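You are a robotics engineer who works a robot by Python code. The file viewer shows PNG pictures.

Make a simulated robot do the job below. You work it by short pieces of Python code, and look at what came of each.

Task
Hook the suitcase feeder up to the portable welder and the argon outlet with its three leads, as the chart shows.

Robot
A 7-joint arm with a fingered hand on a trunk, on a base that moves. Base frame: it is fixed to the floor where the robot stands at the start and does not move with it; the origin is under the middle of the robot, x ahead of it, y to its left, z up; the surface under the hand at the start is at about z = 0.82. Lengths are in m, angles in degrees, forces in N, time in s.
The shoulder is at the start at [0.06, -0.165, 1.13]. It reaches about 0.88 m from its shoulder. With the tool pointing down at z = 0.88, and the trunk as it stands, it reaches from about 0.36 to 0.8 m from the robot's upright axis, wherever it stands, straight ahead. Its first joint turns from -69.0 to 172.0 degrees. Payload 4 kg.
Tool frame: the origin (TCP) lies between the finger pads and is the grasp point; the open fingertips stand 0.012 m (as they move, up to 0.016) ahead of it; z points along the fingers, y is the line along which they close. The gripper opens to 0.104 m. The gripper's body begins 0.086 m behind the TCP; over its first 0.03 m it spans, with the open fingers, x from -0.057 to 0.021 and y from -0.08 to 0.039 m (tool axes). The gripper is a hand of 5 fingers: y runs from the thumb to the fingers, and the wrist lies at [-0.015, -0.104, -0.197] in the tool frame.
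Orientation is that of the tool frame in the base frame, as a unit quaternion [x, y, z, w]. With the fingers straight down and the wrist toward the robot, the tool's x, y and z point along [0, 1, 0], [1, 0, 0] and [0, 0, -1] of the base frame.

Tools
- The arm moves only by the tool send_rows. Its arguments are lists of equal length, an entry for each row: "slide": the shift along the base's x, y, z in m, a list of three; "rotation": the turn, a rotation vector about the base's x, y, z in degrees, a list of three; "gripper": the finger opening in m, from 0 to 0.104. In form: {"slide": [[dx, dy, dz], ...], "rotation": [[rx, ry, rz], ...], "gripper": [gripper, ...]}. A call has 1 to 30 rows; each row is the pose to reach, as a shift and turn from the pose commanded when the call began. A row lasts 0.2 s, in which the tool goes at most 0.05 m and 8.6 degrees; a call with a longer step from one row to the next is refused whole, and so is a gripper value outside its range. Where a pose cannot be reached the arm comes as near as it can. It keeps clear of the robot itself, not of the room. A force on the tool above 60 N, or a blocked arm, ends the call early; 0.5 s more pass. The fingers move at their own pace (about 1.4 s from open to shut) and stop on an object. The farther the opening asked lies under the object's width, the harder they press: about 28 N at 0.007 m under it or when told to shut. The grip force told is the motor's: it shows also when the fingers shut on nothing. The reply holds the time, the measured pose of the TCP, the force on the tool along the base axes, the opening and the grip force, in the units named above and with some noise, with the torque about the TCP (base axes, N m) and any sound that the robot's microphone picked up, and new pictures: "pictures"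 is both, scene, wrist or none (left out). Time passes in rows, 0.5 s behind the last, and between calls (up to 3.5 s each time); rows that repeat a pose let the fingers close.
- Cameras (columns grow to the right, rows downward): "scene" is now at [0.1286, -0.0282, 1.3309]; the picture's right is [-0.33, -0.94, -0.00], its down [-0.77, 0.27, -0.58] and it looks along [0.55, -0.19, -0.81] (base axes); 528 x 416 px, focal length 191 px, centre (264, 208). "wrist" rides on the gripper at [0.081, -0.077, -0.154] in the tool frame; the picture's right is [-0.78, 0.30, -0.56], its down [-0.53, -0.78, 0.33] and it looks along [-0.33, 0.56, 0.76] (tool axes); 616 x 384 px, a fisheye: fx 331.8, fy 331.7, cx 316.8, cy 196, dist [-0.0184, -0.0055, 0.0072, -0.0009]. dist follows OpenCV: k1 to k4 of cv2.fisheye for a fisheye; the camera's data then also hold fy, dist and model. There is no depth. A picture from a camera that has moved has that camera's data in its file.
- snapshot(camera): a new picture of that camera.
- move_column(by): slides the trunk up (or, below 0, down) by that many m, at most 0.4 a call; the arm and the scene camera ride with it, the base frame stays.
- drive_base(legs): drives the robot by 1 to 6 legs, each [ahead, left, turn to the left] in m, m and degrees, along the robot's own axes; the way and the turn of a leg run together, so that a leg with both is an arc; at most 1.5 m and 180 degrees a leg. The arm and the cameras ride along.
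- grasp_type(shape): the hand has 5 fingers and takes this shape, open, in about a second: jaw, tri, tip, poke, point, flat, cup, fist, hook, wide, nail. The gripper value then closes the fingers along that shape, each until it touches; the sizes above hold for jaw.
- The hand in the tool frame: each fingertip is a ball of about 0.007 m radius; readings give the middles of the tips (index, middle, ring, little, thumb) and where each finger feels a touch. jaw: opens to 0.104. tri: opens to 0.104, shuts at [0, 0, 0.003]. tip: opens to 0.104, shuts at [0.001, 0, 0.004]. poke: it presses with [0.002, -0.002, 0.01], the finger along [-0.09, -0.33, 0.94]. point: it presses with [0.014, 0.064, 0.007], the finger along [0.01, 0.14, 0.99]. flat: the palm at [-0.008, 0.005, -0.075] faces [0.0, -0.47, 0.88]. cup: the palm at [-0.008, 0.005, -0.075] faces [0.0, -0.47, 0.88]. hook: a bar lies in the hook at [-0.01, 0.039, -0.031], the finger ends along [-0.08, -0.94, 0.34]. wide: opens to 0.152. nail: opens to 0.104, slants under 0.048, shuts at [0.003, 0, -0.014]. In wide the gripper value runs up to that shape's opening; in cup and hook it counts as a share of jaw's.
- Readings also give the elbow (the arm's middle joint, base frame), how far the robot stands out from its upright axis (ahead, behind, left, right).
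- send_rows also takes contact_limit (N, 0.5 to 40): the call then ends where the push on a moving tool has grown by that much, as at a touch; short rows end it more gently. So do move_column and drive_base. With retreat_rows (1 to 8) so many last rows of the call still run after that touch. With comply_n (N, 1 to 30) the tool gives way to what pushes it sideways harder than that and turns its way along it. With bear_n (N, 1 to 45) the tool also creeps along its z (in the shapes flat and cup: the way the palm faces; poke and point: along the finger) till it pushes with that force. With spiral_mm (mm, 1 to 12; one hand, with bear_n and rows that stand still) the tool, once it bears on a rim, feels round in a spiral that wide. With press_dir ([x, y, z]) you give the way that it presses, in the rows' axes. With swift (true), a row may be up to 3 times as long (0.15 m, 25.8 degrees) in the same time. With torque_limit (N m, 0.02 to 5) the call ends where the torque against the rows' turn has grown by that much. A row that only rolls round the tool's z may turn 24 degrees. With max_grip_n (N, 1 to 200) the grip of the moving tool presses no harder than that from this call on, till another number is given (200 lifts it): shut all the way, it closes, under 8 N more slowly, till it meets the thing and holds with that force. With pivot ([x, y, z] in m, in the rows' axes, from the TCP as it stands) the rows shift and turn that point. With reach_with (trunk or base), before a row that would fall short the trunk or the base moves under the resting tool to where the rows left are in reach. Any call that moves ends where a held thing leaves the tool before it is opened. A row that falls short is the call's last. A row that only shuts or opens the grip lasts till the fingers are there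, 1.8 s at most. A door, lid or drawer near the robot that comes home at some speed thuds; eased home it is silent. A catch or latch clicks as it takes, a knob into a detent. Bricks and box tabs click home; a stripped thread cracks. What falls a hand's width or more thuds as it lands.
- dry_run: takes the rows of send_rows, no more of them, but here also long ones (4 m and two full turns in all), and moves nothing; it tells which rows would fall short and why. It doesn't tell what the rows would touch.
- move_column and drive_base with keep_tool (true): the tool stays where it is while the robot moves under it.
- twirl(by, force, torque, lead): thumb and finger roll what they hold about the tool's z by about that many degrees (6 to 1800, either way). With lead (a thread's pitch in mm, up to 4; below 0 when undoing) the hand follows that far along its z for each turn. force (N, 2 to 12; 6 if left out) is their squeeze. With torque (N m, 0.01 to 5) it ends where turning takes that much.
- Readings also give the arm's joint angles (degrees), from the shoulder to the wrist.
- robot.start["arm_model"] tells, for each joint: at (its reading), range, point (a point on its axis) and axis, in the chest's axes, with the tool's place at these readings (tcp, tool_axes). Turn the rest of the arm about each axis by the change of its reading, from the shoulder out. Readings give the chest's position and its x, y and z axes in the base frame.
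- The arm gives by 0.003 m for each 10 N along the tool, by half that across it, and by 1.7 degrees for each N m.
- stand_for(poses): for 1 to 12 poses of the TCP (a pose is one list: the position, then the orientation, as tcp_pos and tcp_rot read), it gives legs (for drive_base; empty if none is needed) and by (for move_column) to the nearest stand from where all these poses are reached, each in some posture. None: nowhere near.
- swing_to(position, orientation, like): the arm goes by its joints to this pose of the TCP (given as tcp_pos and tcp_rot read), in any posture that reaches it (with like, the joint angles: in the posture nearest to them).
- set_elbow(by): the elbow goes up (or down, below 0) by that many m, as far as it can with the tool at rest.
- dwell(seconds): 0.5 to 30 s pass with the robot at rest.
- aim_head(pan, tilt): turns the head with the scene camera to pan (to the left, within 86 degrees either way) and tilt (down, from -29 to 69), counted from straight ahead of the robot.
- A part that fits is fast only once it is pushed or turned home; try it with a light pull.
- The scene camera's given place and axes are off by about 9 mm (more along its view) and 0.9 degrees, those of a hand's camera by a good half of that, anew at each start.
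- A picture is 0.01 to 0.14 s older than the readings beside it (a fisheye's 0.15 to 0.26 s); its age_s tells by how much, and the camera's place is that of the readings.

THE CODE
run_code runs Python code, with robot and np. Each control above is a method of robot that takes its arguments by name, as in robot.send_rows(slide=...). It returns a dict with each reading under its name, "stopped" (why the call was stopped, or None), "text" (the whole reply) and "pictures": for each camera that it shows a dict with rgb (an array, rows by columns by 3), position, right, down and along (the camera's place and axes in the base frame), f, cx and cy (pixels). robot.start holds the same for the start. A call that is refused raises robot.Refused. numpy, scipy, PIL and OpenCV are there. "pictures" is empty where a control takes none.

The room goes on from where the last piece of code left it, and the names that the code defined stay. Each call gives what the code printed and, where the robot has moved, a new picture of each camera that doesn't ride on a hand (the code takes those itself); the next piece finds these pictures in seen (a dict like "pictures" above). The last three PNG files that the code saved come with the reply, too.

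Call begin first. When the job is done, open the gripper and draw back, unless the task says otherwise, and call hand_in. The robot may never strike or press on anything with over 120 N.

Request:
begin()

```text
The code runs in /workdir/runs/start0.
time_s: 0.0
tcp_pos: [0.376, 0.0659, 1.2216]
tcp_rot: [0.707, 0.707, 0.0, -0.001]
wrist_force: [0.0, -0.1, -0.1]
wrist_torque: [-0.02, 0.01, -0.04]
width: 0.1036
grasp_force: 0.1
shape: jaw
fingertips: [[0.0059, 0.0568, 0.0035], [-0.0109, 0.0595, 0.0034], [-0.0278, 0.0587, -0.0001], [-0.0436, 0.0564, -0.019], [0.0005, -0.0585, 0.0015]]
joint angles: [123.2, 16.7, -67.3, 108.5, -86.6, 111.6, -88.3]
elbow: [0.3315, -0.2455, 1.3156]
trunk travel left (down, up): [-0.625, 0.285]
robot x, y, heading: [-0.0026, 0.0009, 0.0]
stands out: [0.453, 0.24, 0.24, 0.314]
chest position: [0.0034, -0.0009, 1.1302]
chest axes: [[1.0, 0.0, -0.0022], [0.0, 1.0, 0.0013], [0.0022, -0.0013, 1.0]]
head pan, tilt: [-19.3, 54.3]
at 0 s; pictures: scene
```

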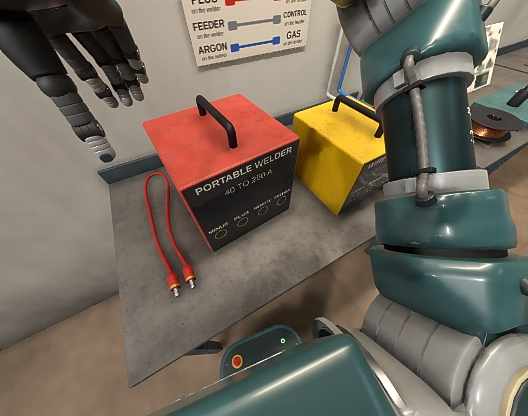

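```python
from PIL import Image
import cv2, json
print({k:v for k,v in robot.start.items() if k not in('pictures','text')})
print([m for m in dir(robot) if not m.startswith('_')])
r=robot.snapshot(camera='wrist')
print(r.keys()); p=r['pictures']['wrist']; print({k:v for k,v in p.items() if k!='rgb'})
Image.fromarray(p['rgb']).save('w.png')
p=robot.start['pictures']['scene']
Image.fromarray(p['rgb']).resize((1584,1248),Image.LANCZOS).save('s.png')
```

```text
{'stopped': None, 'time_s': 0.0, 'tcp_pos': [0.376, 0.0659, 1.2216], 'tcp_rot': [0.707, 0.707, 0.0, -0.001], 'wrist_force': [0.0, -0.1, -0.1], 'wrist_torque': [-0.02, 0.01, -0.04], 'width': 0.1036, 'grasp_force': 0.1, 'shape': 'jaw', 'fingertips': [[0.0059, 0.0568, 0.0035], [-0.0109, 0.0595, 0.0034], [-0.0278, 0.0587, -0.0001], [-0.0436, 0.0564, -0.019], [0.0005, -0.0585, 0.0015]], 'joint angles': [123.2, 16.7, -67.3, 108.5, -86.6, 111.6, -88.3], 'elbow': [0.3315, -0.2455, 1.3156], 'trunk travel left (down, up)': [-0.625, 0.285], 'robot x, y, heading': [-0.0026, 0.0009, 0.0], 'stands out': [0.453, 0.24, 0.24, 0.314], 'chest position': [0.0034, -0.0009, 1.1302], 'chest axes': [[1.0, 0.0, -0.0022], [0.0, 1.0, 0.0013], [0.0022, -0.0013, 1.0]], 'head pan, tilt': [-19.3, 54.3], 'arm_model': {'at': [123.2, 16.7, -67.3, 108.48, -86.56, 111.63, -88.3], 'range': [[-66.0, 170.0], [-23.0, 147.0], [-147.0, 147.0], [2.0, 144.0], [-164.0, 164.0], [-115.0, 115.0], [-172.0, 172.0]], 'point': [[0.0576, -0.0935, 0.0002], [0.0576, -0.1635, 0.0002], [0.1392, -0.1928, 0.054], [0.3298, -0.2433, 0.1886], [0.32, -0.148, 0.2298], [0.2668, 0.0543, 0.2899], [0.3, 0.0542, 0.246]], 'axis': [[0.0, -1.0, 0.0013], [0.5494, -0.0011, -0.8355], [0.8003, -0.2867, 0.5266], [-0.5995, -0.3687, 0.7104], [-0.2447, 0.9295, 0.2759], [-0.7966, -0.0305, -0.6037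], [0.604, -0.0011, -0.797]], 'slides': [False, False, False, False, False, False, False], 'tcp': [0.3718, 0.069, 0.0929], 'tool_axes': [[0.0, 1.0, -0.0014], [1.0, 0.0, 0.0027], [0.0027, -0.0014, -1.0]]}}
['Refused', 'start']
dict_keys(['stopped', 'text', 'taken', 'pictures'])
{'position': array([0.2999, 0.1461, 1.3754]), 'right': array([ 0.2981, -0.7759,  0.5561]), 'down': array([-0.7766, -0.5358, -0.3313]), 'along': array([ 0.555 , -0.3331, -0.7623]), 'f': 331.8, 'cx': 316.8, 'cy': 196.0, 'fy': 331.7, 'dist': array([-0.0184, -0.0055,  0.0072, -0.0009]), 'model': 'fisheye', 'age_s': 0.171}
at 0 s; pictures: w.png, s.png
```

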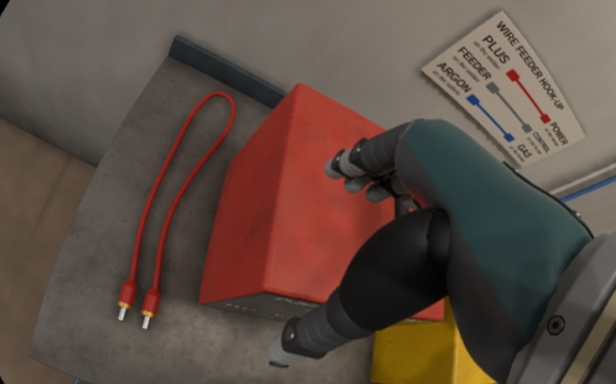

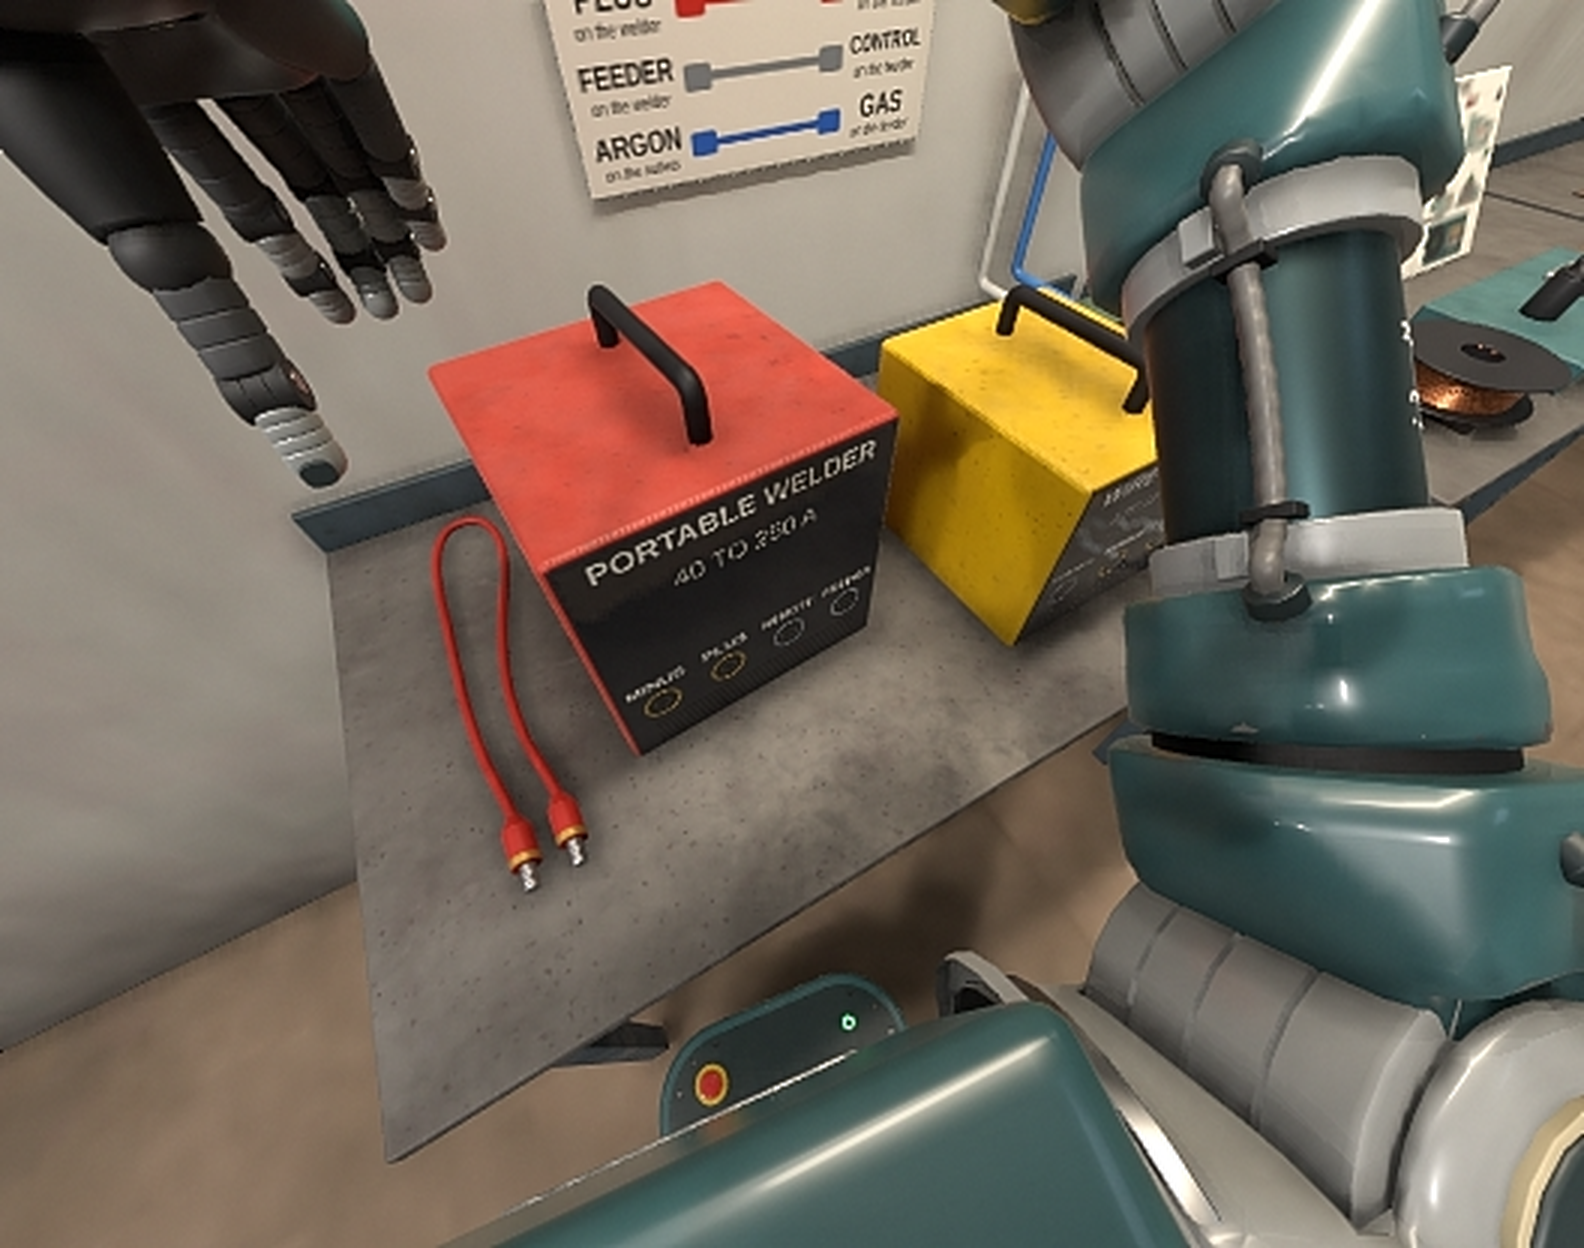

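```python
from scipy.spatial.transform import Rotation as Rot
np.set_printoptions(precision=4,suppress=True)
def ray(p,u,v):
    if p.get('model')=='fisheye':
        K=np.array([[p['f'],0,p['cx']],[0,p['fy'],p['cy']],[0,0,1.]])
        xd=(u-p['cx'])/p['f']; yd=(v-p['cy'])/p['fy']; td=np.hypot(xd,yd); k=p['dist']; t=td
        for i in range(20):
            t=td/(1+k[0]*t**2+k[1]*t**4+k[2]*t**6+k[3]*t**8)
        s=np.sin(t)/max(td,1e-9)
        d=np.array([xd*s,yd*s,np.cos(t)])
    else:
        d=np.array([(u-p['cx'])/p['f'],(v-p['cy'])/p['f'],1.])
    w=d[0]*np.array(p['right'])+d[1]*np.array(p['down'])+d[2]*np.array(p['along'])
    return np.array(p['position']),w/np.linalg.norm(w)
def proj(p,X):
    X=np.array(X,float)-p['position']
    x,y,z=X@np.array(p['right']),X@np.array(p['down']),X@np.array(p['along'])
    if p.get('model')=='fisheye':
        r=np.hypot(x,y); t=np.arctan2(r,z); k=p['dist']
        td=t*(1+k[0]*t**2+k[1]*t**4+k[2]*t**6+k[3]*t**8)
        return np.stack([p['cx']+p['f']*td*x/r,p['cy']+p['fy']*td*y/r],-1)
    return np.stack([p['cx']+p['f']*x/z,p['cy']+p['f']*y/z],-1)
def onplane(p,u,v,val,ax=2):
    o,d=ray(p,u,v); return o+d*(val-o[ax])/d[ax]
def tri(obs):
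    A=np.zeros((3,3));b=np.zeros(3);R=[]
    for p,u,v in obs:
        o,d=ray(p,u,v); M=np.eye(3)-np.outer(d,d);A+=M;b+=M@o;R.append((o,M))
    X=np.linalg.solve(A,b)
    return X,[round(float(np.linalg.norm(M@(X-o))),4) for o,M in R]
def save(p,name,s=2,box=None,grid=False):
    im=Image.fromarray(p['rgb'])
    if box: im=im.crop(box)
    im=im.resize((int(im.width*s),int(im.height*s)),Image.BICUBIC)
    if grid:
        from PIL import ImageDraw
        d=ImageDraw.Draw(im); x0,y0=(box[0],box[1]) if box else (0,0)
        g=grid
        for x in range((x0//g+1)*g,x0+int(im.width/s),g):
            X=(x-x0+.5)*s; d.line([(X,0),(X,8)],fill=(0,255,0)); d.text((X+2,8),str(x),fill=(0,255,0))
        for y in range((y0//g+1)*g,y0+int(im.height/s),g):
            Y=(y-y0+.5)*s; d.line([(0,Y),(8,Y)],fill=(0,255,0)); d.text((10,Y-4),str(y),fill=(0,255,0))
    im.save(name)
P={}
P['s0']=robot.start['pictures']['scene']; P['w0']=r['pictures']['wrist']
r=robot.aim_head(pan=-10,tilt=20); P['s1']=r['pictures']['scene']; save(P['s1'],'a.png',2.5)
r=robot.aim_head(pan=-60,tilt=35); P['s2']=r['pictures']['scene']; save(P['s2'],'b.png',2.5)
print(r['text'])
for uv in [(128,387),(110,184),(213,251),(288,209),(337,215),(176,293),(192,285)]:
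    print(uv,onplane(P['s0'],*uv,0.82))
```

```text
time_s: 3.0
tcp_pos: [0.3757, 0.0663, 1.2214]
tcp_rot: [0.707, 0.707, 0.0, -0.001]
wrist_force: [0.4, -0.5, 0.7]
wrist_torque: [0.04, -0.01, 0.03]
width: 0.1036
grasp_force: 0.1
shape: jaw
fingertips: [[0.0059, 0.0568, 0.0035], [-0.0109, 0.0595, 0.0034], [-0.0278, 0.0587, -0.0001], [-0.0436, 0.0564, -0.019], [0.0005, -0.0585, 0.0015]]
joint angles: [123.2, 16.7, -67.3, 108.5, -86.5, 111.6, -88.2]
elbow: [0.3315, -0.2455, 1.3156]
trunk travel left (down, up): [-0.625, 0.285]
robot x, y, heading: [-0.0026, 0.0009, 0.0]
stands out: [0.453, 0.24, 0.24, 0.313]
chest position: [0.0034, -0.0009, 1.1302]
chest axes: [[1.0, 0.0, -0.0021], [0.0, 1.0, 0.0013], [0.0021, -0.0013, 1.0]]
head pan, tilt: [-60.0, 35.0]
(128, 387) [0.1533 0.247  0.82  ]
(110, 184) [0.7576 0.3401 0.82  ]
(213, 251) [0.3799 0.0368 0.82  ]
(288, 209) [ 0.4433 -0.2215  0.82  ]
(337, 215) [ 0.3698 -0.3599  0.82  ]
(176, 293) [0.3001 0.1443 0.82  ]
(192, 285) [0.3063 0.1043 0.82  ]
at 3 s; pictures: scene, a.png, b.png
```

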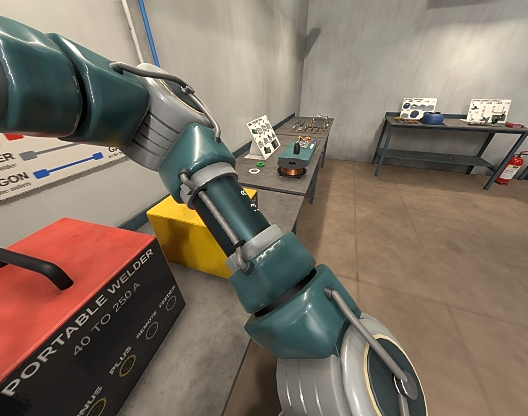

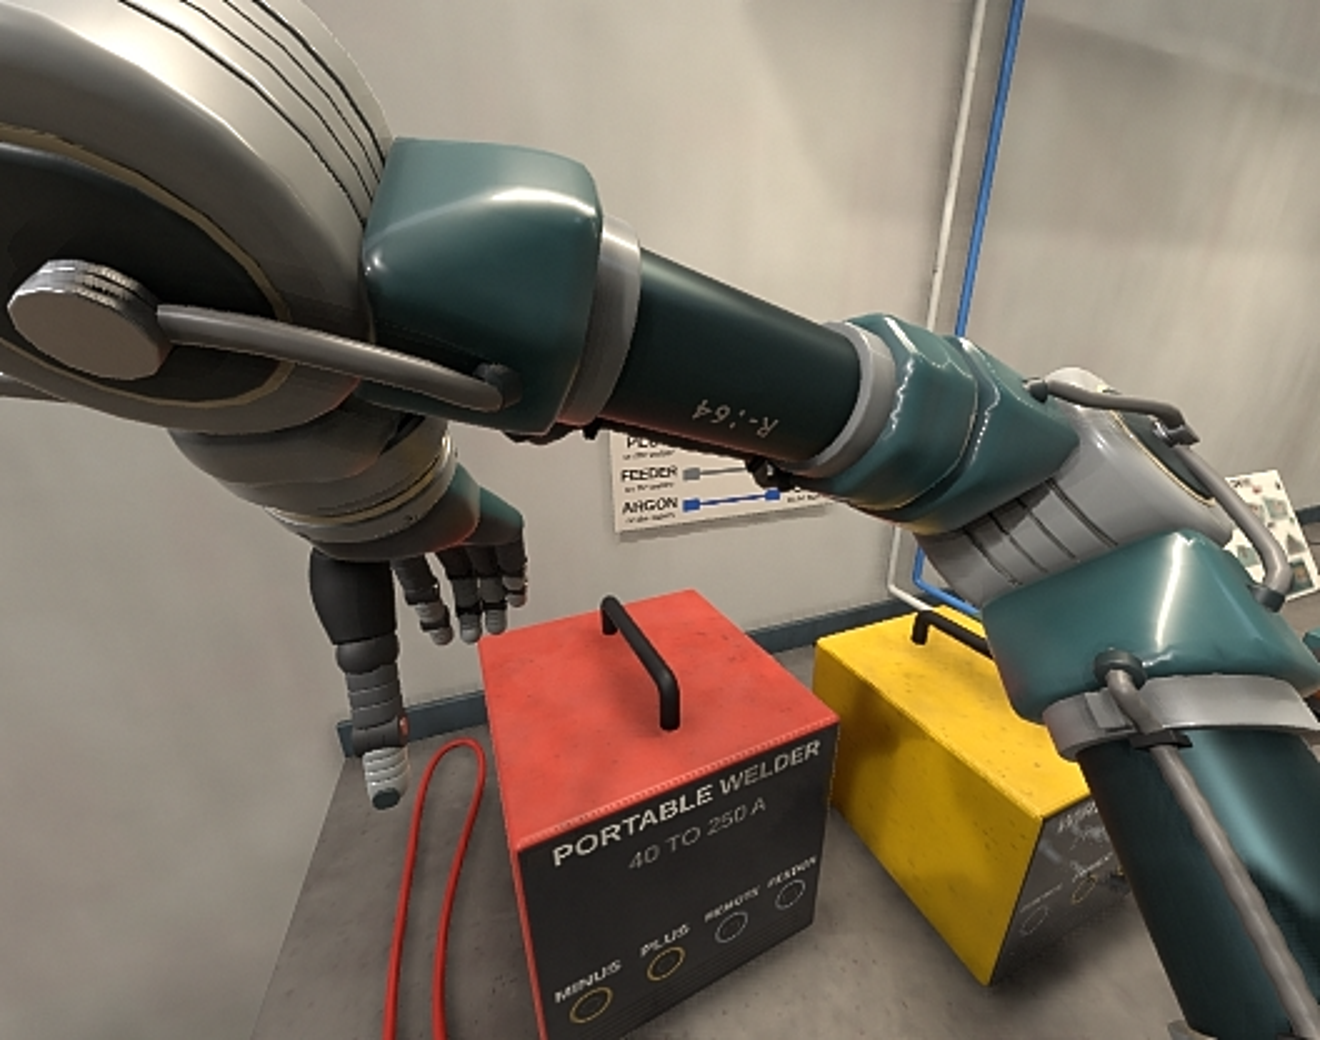

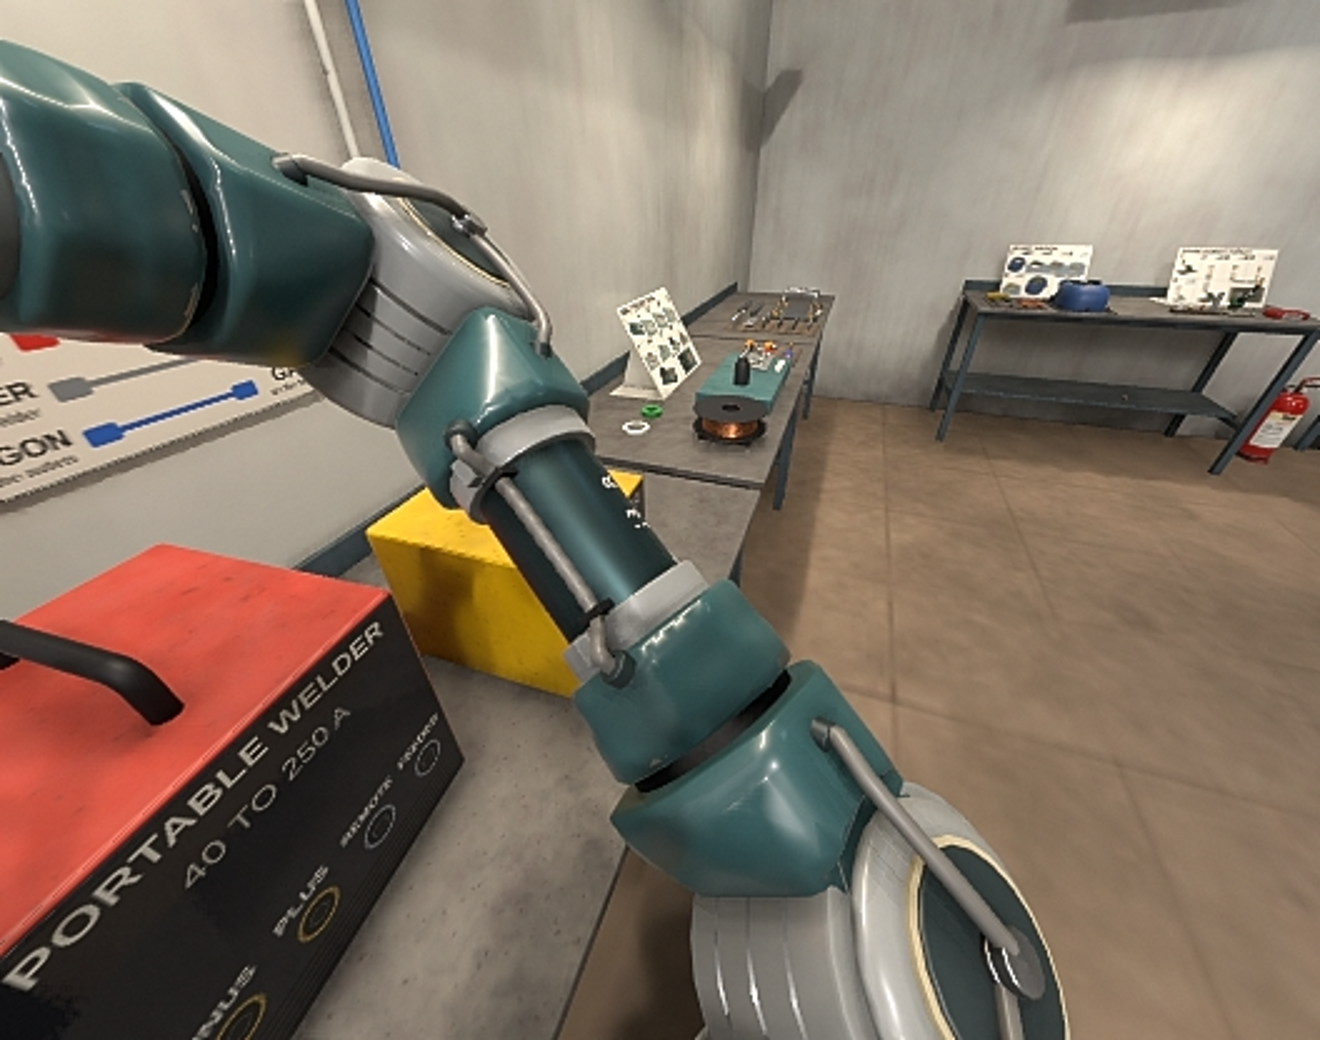

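```python
r=robot.aim_head(pan=86,tilt=35); save(r['pictures']['scene'],'a.png',1.5)
r=robot.aim_head(pan=-86,tilt=35); save(r['pictures']['scene'],'b.png',1.5)
```

```text
at 9 s; pictures: scene, a.png, b.png
```

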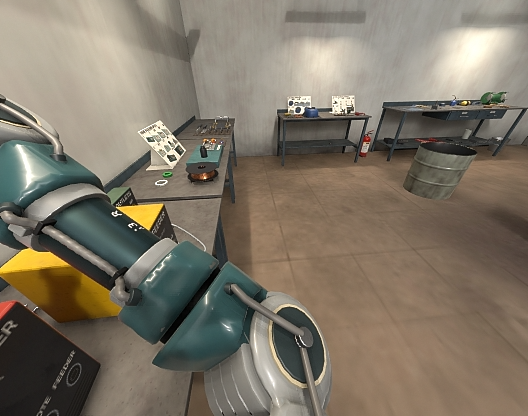

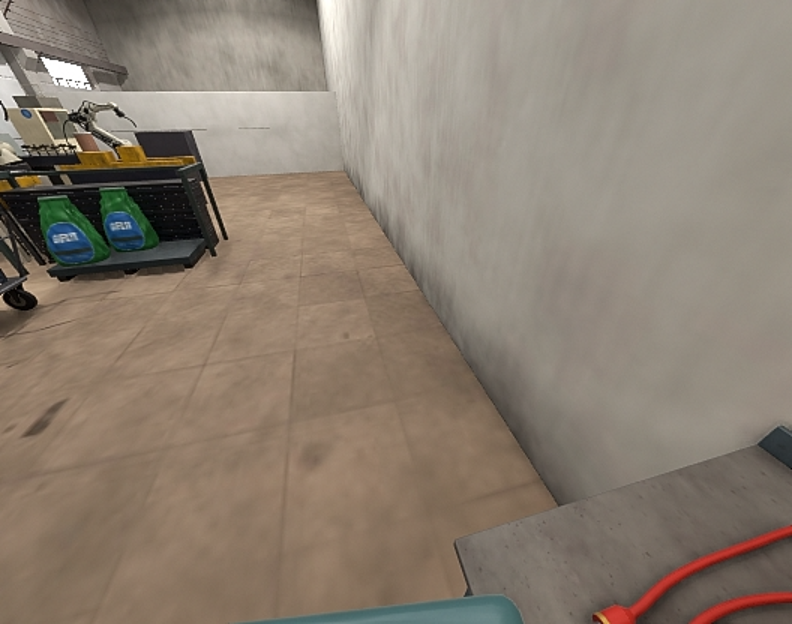

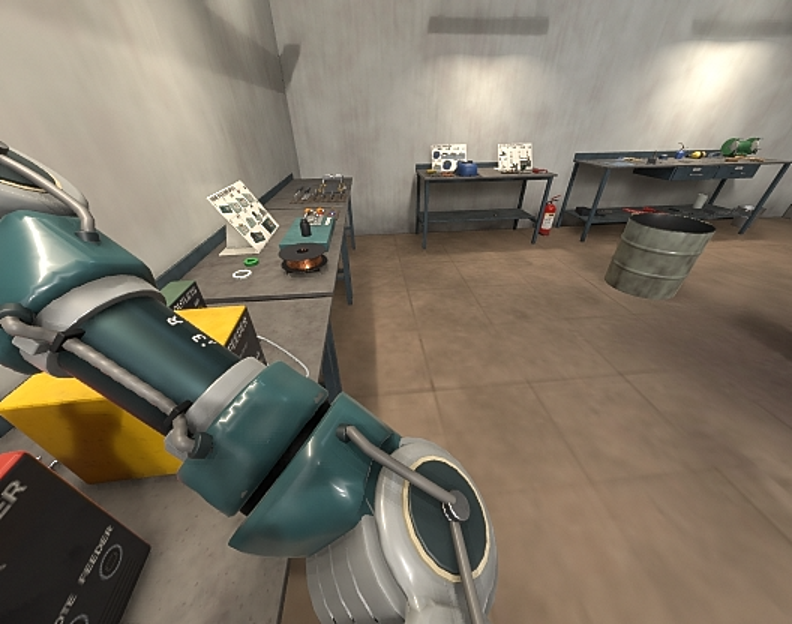

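```python
r=robot.drive_base(legs=[[-0.35,0,0],[0,-0.45,0]])
print(r['text'])
r=robot.set_elbow(by=-0.3); print(r['text'])
r=robot.aim_head(pan=0,tilt=35); P['s3']=r['pictures']['scene']; save(P['s3'],'a.png',2.5)
```

```text
time_s: 14.1
tcp_pos: [0.0207, -0.3719, 1.2227]
tcp_rot: [0.706, 0.709, 0.0, -0.002]
wrist_force: [0.2, 0.5, 0.6]
wrist_torque: [-0.02, -0.01, 0.01]
width: 0.1036
grasp_force: 0.0
shape: jaw
fingertips: [[0.0059, 0.0568, 0.0035], [-0.0109, 0.0595, 0.0034], [-0.0278, 0.0587, -0.0001], [-0.0436, 0.0564, -0.019], [0.0005, -0.0585, 0.0015]]
joint angles: [123.2, 16.8, -67.3, 108.4, -86.5, 111.6, -88.4]
elbow: [-0.0232, -0.683, 1.3185]
trunk travel left (down, up): [-0.625, 0.285]
robot x, y, heading: [-0.3572, -0.4377, 0.3]
stands out: [0.453, 0.24, 0.24, 0.315]
chest position: [-0.3551, -0.4416, 1.1303]
chest axes: [[1.0, 0.0049, -0.0021], [-0.0049, 1.0, 0.0016], [0.0021, -0.0016, 1.0]]
head pan, tilt: [-85.9, 35.0]
time_s: 14.7
tcp_pos: [0.0207, -0.3728, 1.2216]
tcp_rot: [0.706, 0.709, 0.0, -0.003]
wrist_force: [0.0, 0.2, 0.2]
wrist_torque: [0.01, -0.01, 0.02]
width: 0.1036
grasp_force: 0.1
shape: jaw
fingertips: [[0.0059, 0.0568, 0.0035], [-0.0109, 0.0595, 0.0034], [-0.0278, 0.0587, -0.0001], [-0.0436, 0.0564, -0.019], [0.0005, -0.0585, 0.0015]]
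joint angles: [121.3, 15.9, -65.1, 108.3, -87.9, 113.7, -88.3]
elbow: [-0.0153, -0.6779, 1.309]
out of reach, approached as far as the arm can: row 1
trunk travel left (down, up): [-0.625, 0.285]
robot x, y, heading: [-0.3572, -0.438, 0.3]
stands out: [0.454, 0.24, 0.24, 0.31]
chest position: [-0.3547, -0.4415, 1.1299]
chest axes: [[1.0, 0.0049, -0.0024], [-0.0049, 1.0, 0.0013], [0.0024, -0.0012, 1.0]]
head pan, tilt: [-85.9, 35.0]
at 17 s; pictures: scene, a.png
```

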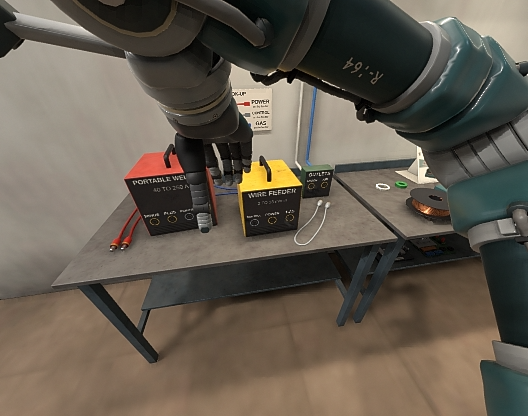

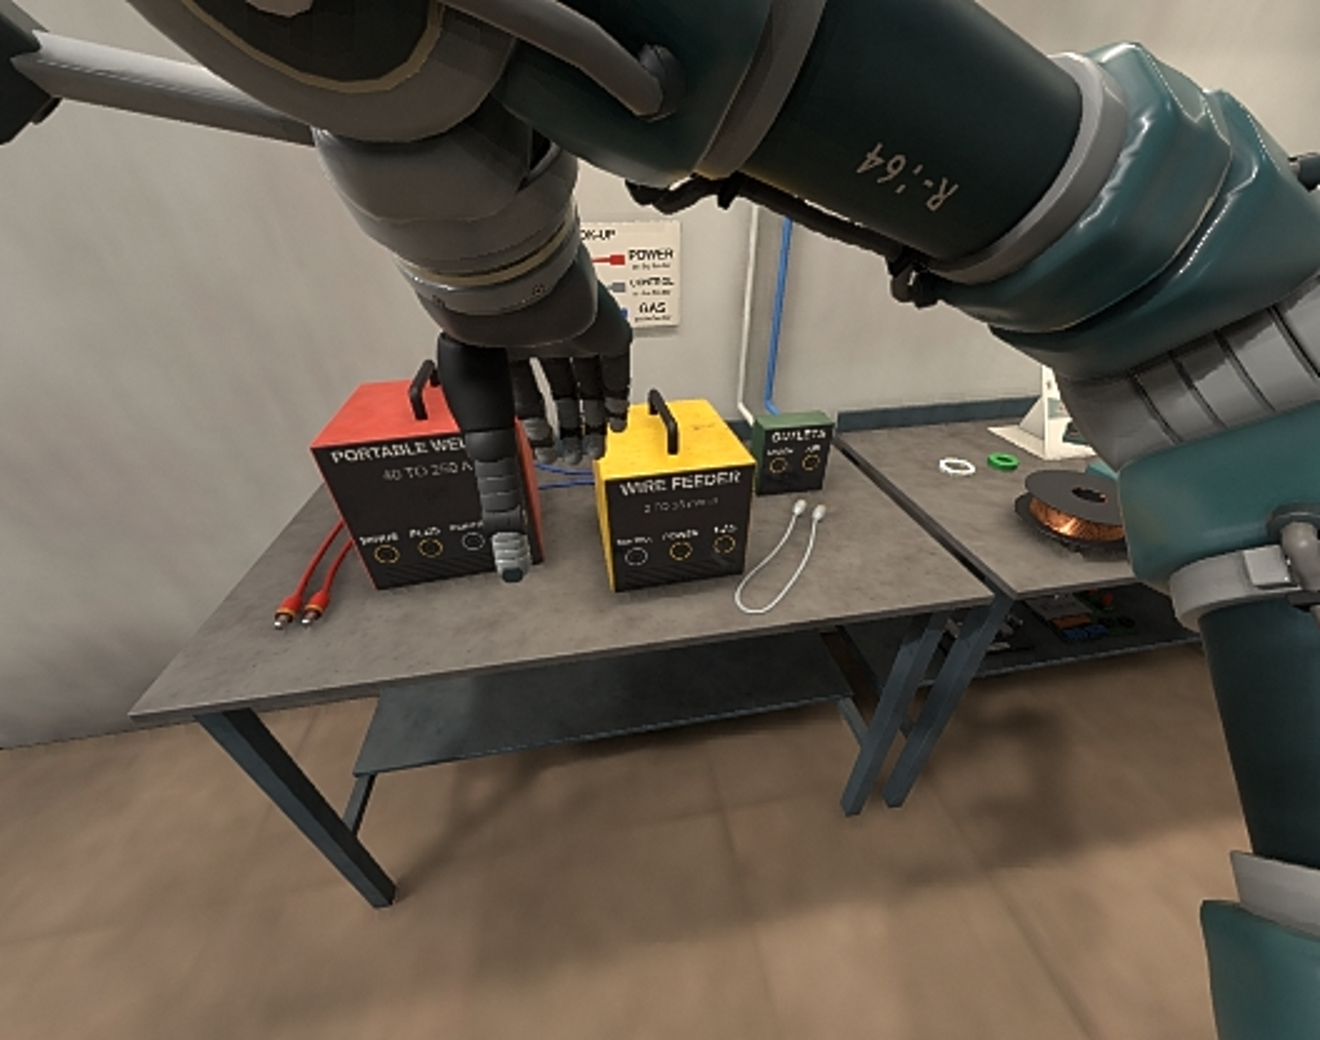

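```python
S={'last':r}
def upd(r):
    if 'tcp_pos' in r: S['last']=r
    return r
def pos(): return np.array(S['last']['tcp_pos'])
def rot(): return Rot.from_quat(S['last']['tcp_rot'])
def brief(r):
    ks=['stopped','tcp_pos','tcp_rot','wrist_force','wrist_torque','width','grasp_force','joint angles']
    print(' | '.join(f"{k}: {r.get(k)}" for k in ks))
    known=('time_s','tcp_pos','tcp_rot','wrist_force','wrist_torque','width','grasp_force','shape','fingertips','joint angles','elbow','trunk travel','robot x','stands out','chest','head pan')
    for l in r['text'].split('\n'):
        if not l.startswith(known): print('   >',l)
def rows_to(p,R=None,g=None,step=0.04,astep=7,nmin=1,p0=None,R0=None):
    p0=pos() if p0 is None else p0; R0=rot() if R0 is None else R0
    d=np.array(p,float)-p0; rv=np.zeros(3) if R is None else (R*R0.inv()).as_rotvec(degrees=True)
    n=max(nmin,int(np.ceil(np.linalg.norm(d)/step)),int(np.ceil(np.linalg.norm(rv)/astep)))
    g=S['g'] if g is None else g
    return dict(slide=[list(d*(i+1)/n) for i in range(n)],rotation=[list(rv*(i+1)/n) for i in range(n)],gripper=[g]*n)
S['g']=0.104
def move(p,R=None,g=None,step=0.04,astep=7,nmin=1,quiet=False,**kw):
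    rw=rows_to(p,R,g,step,astep,nmin)
    if g is not None: S['g']=g
    n=len(rw['slide'])
    if n>30:
        f=29/n
        pm=pos()+np.array(rw['slide'][-1])*f; Rm=Rot.from_rotvec(np.array(rw['rotation'][-1])*f,degrees=True)*rot()
        r=move(pm,Rm,g,step,astep,quiet=True,**kw)
        if r['stopped']: brief(r); return r
        return move(p,R,g,step,astep,quiet=quiet,**kw)
    r=upd(robot.send_rows(**rw,**kw))
    if not quiet: brief(r)
    return r
def snap(cam): return robot.snapshot(camera=cam)['pictures'][cam]
for uv in [(52,286),(398,237),(150,235),(217,225),(246,236),(297,228),(303,198),(329,195),(334,175)]:
    print(uv,onplane(P['s3'],*uv,0.82))
print(robot.dry_run(**rows_to([-0.05,-0.8,0.95]))['text'])
```

```text
(52, 286) [0.1398 0.2219 0.82  ]
(398, 237) [ 0.3607 -0.9788  0.82  ]
(150, 235) [0.3702 0.0292 0.82  ]
(217, 225) [ 0.434  -0.2325  0.82  ]
(246, 236) [ 0.3652 -0.3646  0.82  ]
(297, 228) [ 0.4149 -0.5788  0.82  ]
(303, 198) [ 0.6558 -0.6437  0.82  ]
(329, 195) [ 0.6866 -0.7899  0.82  ]
(334, 175) [ 0.9368 -0.8909  0.82  ]
would fall short: row 7, 8, 9, 10, 11, 12, 13 (row 7: joint 4 at its end (1 is at the shoulder); short by 0.037 m and 0.0 degrees; another posture of the arm reaches the last pose; with reach_with the robot looks for a place from which the rows are in reach)
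fingertips at the last pose, as now bent (base frame): [[0.008, -0.791, 0.947], [0.009, -0.808, 0.946], [0.009, -0.825, 0.95], [0.007, -0.84, 0.969], [-0.109, -0.798, 0.948]]
at 17 s; pictures: scene
```

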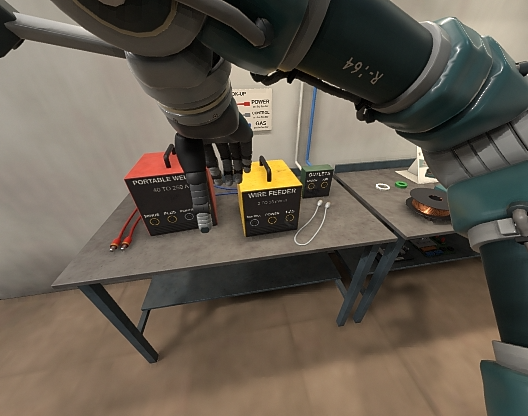

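```python
AM=robot.start['arm_model']
q0=np.array(AM['at']); JP=np.array(AM['point']); JA=np.array(AM['axis']); JA/=np.linalg.norm(JA,axis=1)[:,None]; JR=np.array(AM['range'])
T0R=Rot.from_matrix(np.array(AM['tool_axes']).T).as_matrix(); T0p=np.array(AM['tcp'])
def rodr(a,t):
    K=np.array([[0,-a[2],a[1]],[a[2],0,-a[0]],[-a[1],a[0],0]]); return np.eye(3)+np.sin(t)*K+(1-np.cos(t))*K@K
def fk(q,full=False):
    R=np.eye(3);t=np.zeros(3);pts=[];axs=[]
    for i in range(7):
        pts.append(R@JP[i]+t); axs.append(R@JA[i])
        Ri=rodr(JA[i],np.radians(q[i]-q0[i])); ti=JP[i]-Ri@JP[i]
        t=R@ti+t; R=R@Ri
    if full: return R@T0p+t,R@T0R,np.array(pts),np.array(axs)
    return R@T0p+t,R@T0R
def chest(r=None):
    r=r or S['last']; return np.array(r['chest position']),np.array(r['chest axes']).T
c,C=chest(); p_,R_=fk(S['last']['joint angles']); print(c+C@p_,pos())
print(robot.dry_run(**rows_to([0.1,-0.85,1.0]))['text'])
```

```text
[ 0.0168 -0.3706  1.2223] [ 0.0191 -0.3729  1.2219]
every row is in reach
fingertips at the last pose, as now bent (base frame): [[0.158, -0.841, 0.997], [0.159, -0.858, 0.996], [0.159, -0.875, 1.0], [0.157, -0.89, 1.019], [0.041, -0.848, 0.998]]
at 17 s; pictures: scene
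```

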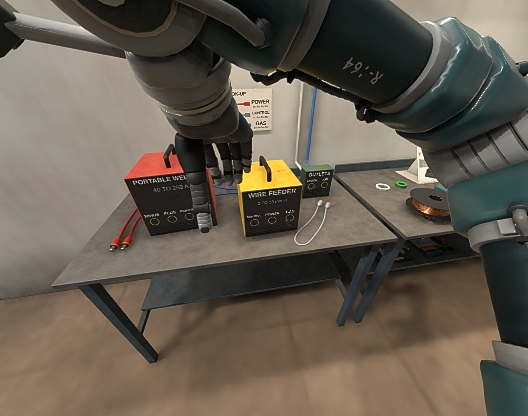

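```python
r=move([0.1,-0.85,1.0])
r=upd(robot.aim_head(pan=5,tilt=25)); P['s4']=r['pictures']['scene']; save(P['s4'],'a.png',5,box=(110,90,400,310),grid=20)
P['w4']=snap('wrist'); save(P['w4'],'b.png',2)
```

```text
stopped: None | tcp_pos: [0.1017, -0.8487, 0.9971] | tcp_rot: [0.706, 0.709, 0.0, -0.002] | wrist_force: [1.7, 0.4, 0.0] | wrist_torque: [0.0, 0.0, -0.04] | width: 0.1036 | grasp_force: 0.0 | joint angles: [98.6, 95.3, -85.7, 114.0, -97.9, 67.2, -159.7]
   > joints allow a turn about the tool's z of: [340.0, 0.0]
at 22 s; pictures: scene, a.png, b.png
```

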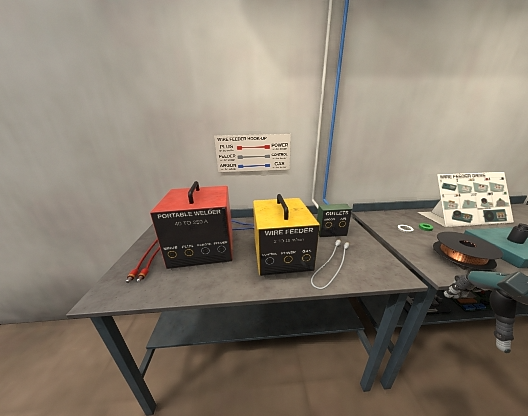

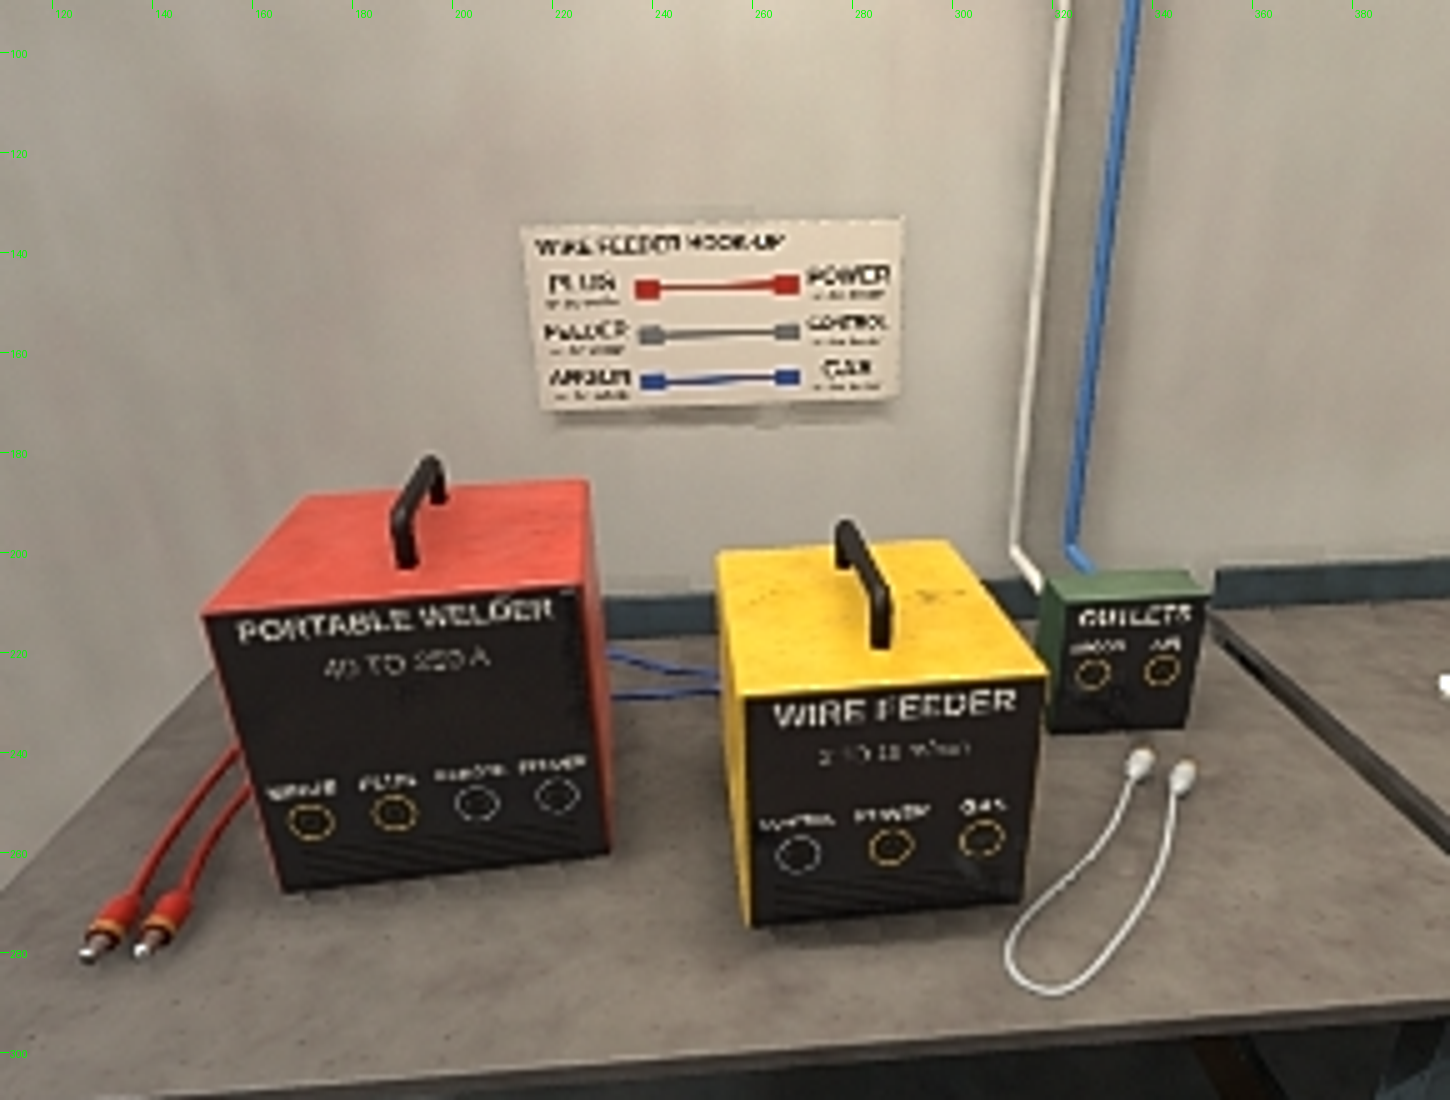

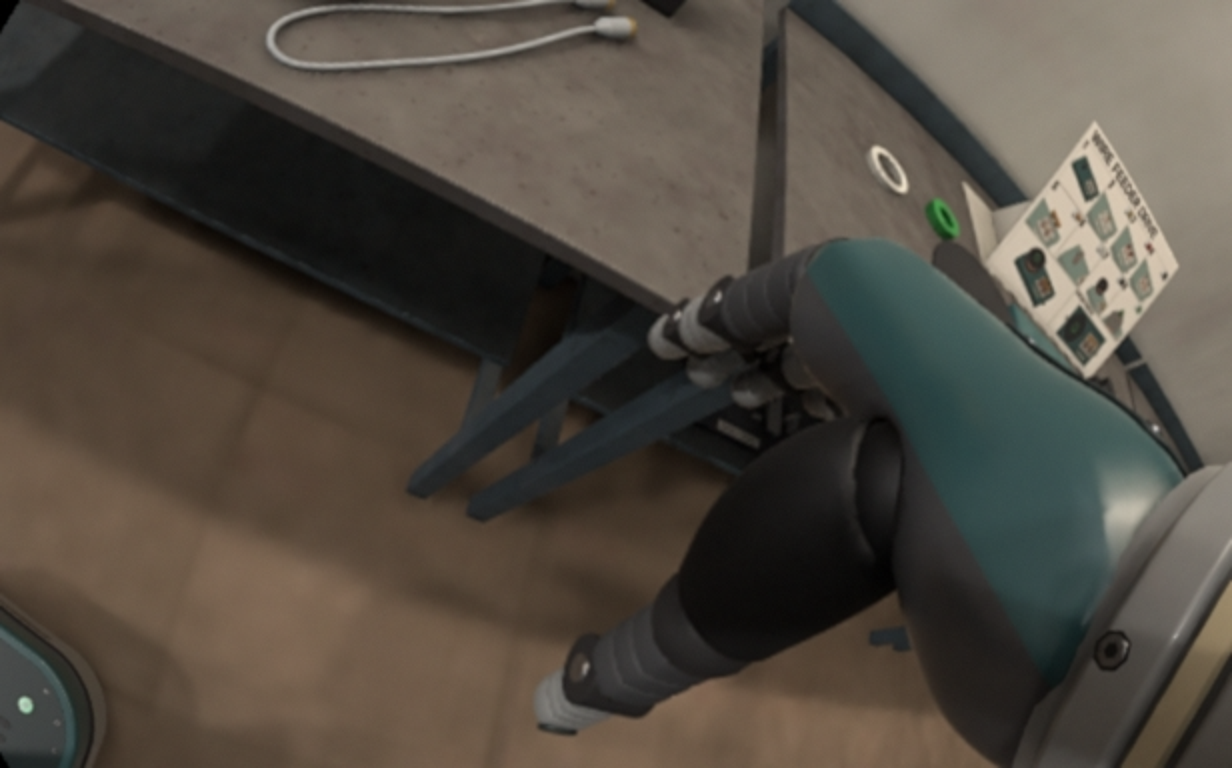

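```python
r=upd(robot.move_column(by=0.28)); brief(r)
r=upd(robot.drive_base(legs=[[0.0,0.0,12],[0.35,0,0]])); print(r['text'])
r=upd(robot.aim_head(pan=0,tilt=55)); P['s5']=r['pictures']['scene']; save(P['s5'],'a.png',4,box=(90,60,440,340),grid=20)
P['w5']=snap('wrist'); save(P['w5'],'b.png',2)
```

```text
stopped: None | tcp_pos: [0.1008, -0.8492, 1.2774] | tcp_rot: [0.706, 0.709, -0.001, -0.002] | wrist_force: [-0.4, 0.1, 0.7] | wrist_torque: [0.0, 0.02, -0.01] | width: 0.1036 | grasp_force: 0.0 | joint angles: [98.2, 95.3, -85.4, 114.1, -97.9, 67.2, -159.5]
time_s: 29.7
tcp_pos: [0.5091, -0.6734, 1.2787]
tcp_rot: [0.628, 0.778, 0.0, -0.002]
wrist_force: [0.2, -0.8, 0.6]
wrist_torque: [-0.01, 0.01, 0.01]
width: 0.1036
grasp_force: 0.1
shape: jaw
fingertips: [[0.0059, 0.0568, 0.0035], [-0.0109, 0.0595, 0.0034], [-0.0278, 0.0587, -0.0001], [-0.0436, 0.0564, -0.019], [0.0005, -0.0585, 0.0015]]
joint angles: [98.4, 95.4, -85.2, 114.2, -97.8, 67.4, -159.6]
elbow: [0.1322, -0.853, 1.4087]
trunk travel left (down, up): [-0.903, 0.007]
robot x, y, heading: [-0.0218, -0.3654, 12.1]
stands out: [0.53, 0.24, 0.24, 0.572]
chest position: [-0.0176, -0.3718, 1.407]
chest axes: [[0.9776, 0.2103, -0.0001], [-0.2103, 0.9776, 0.004], [0.001, -0.0039, 1.0]]
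head pan, tilt: [5.0, 25.0]
at 31 s; pictures: scene, a.png, b.png
```

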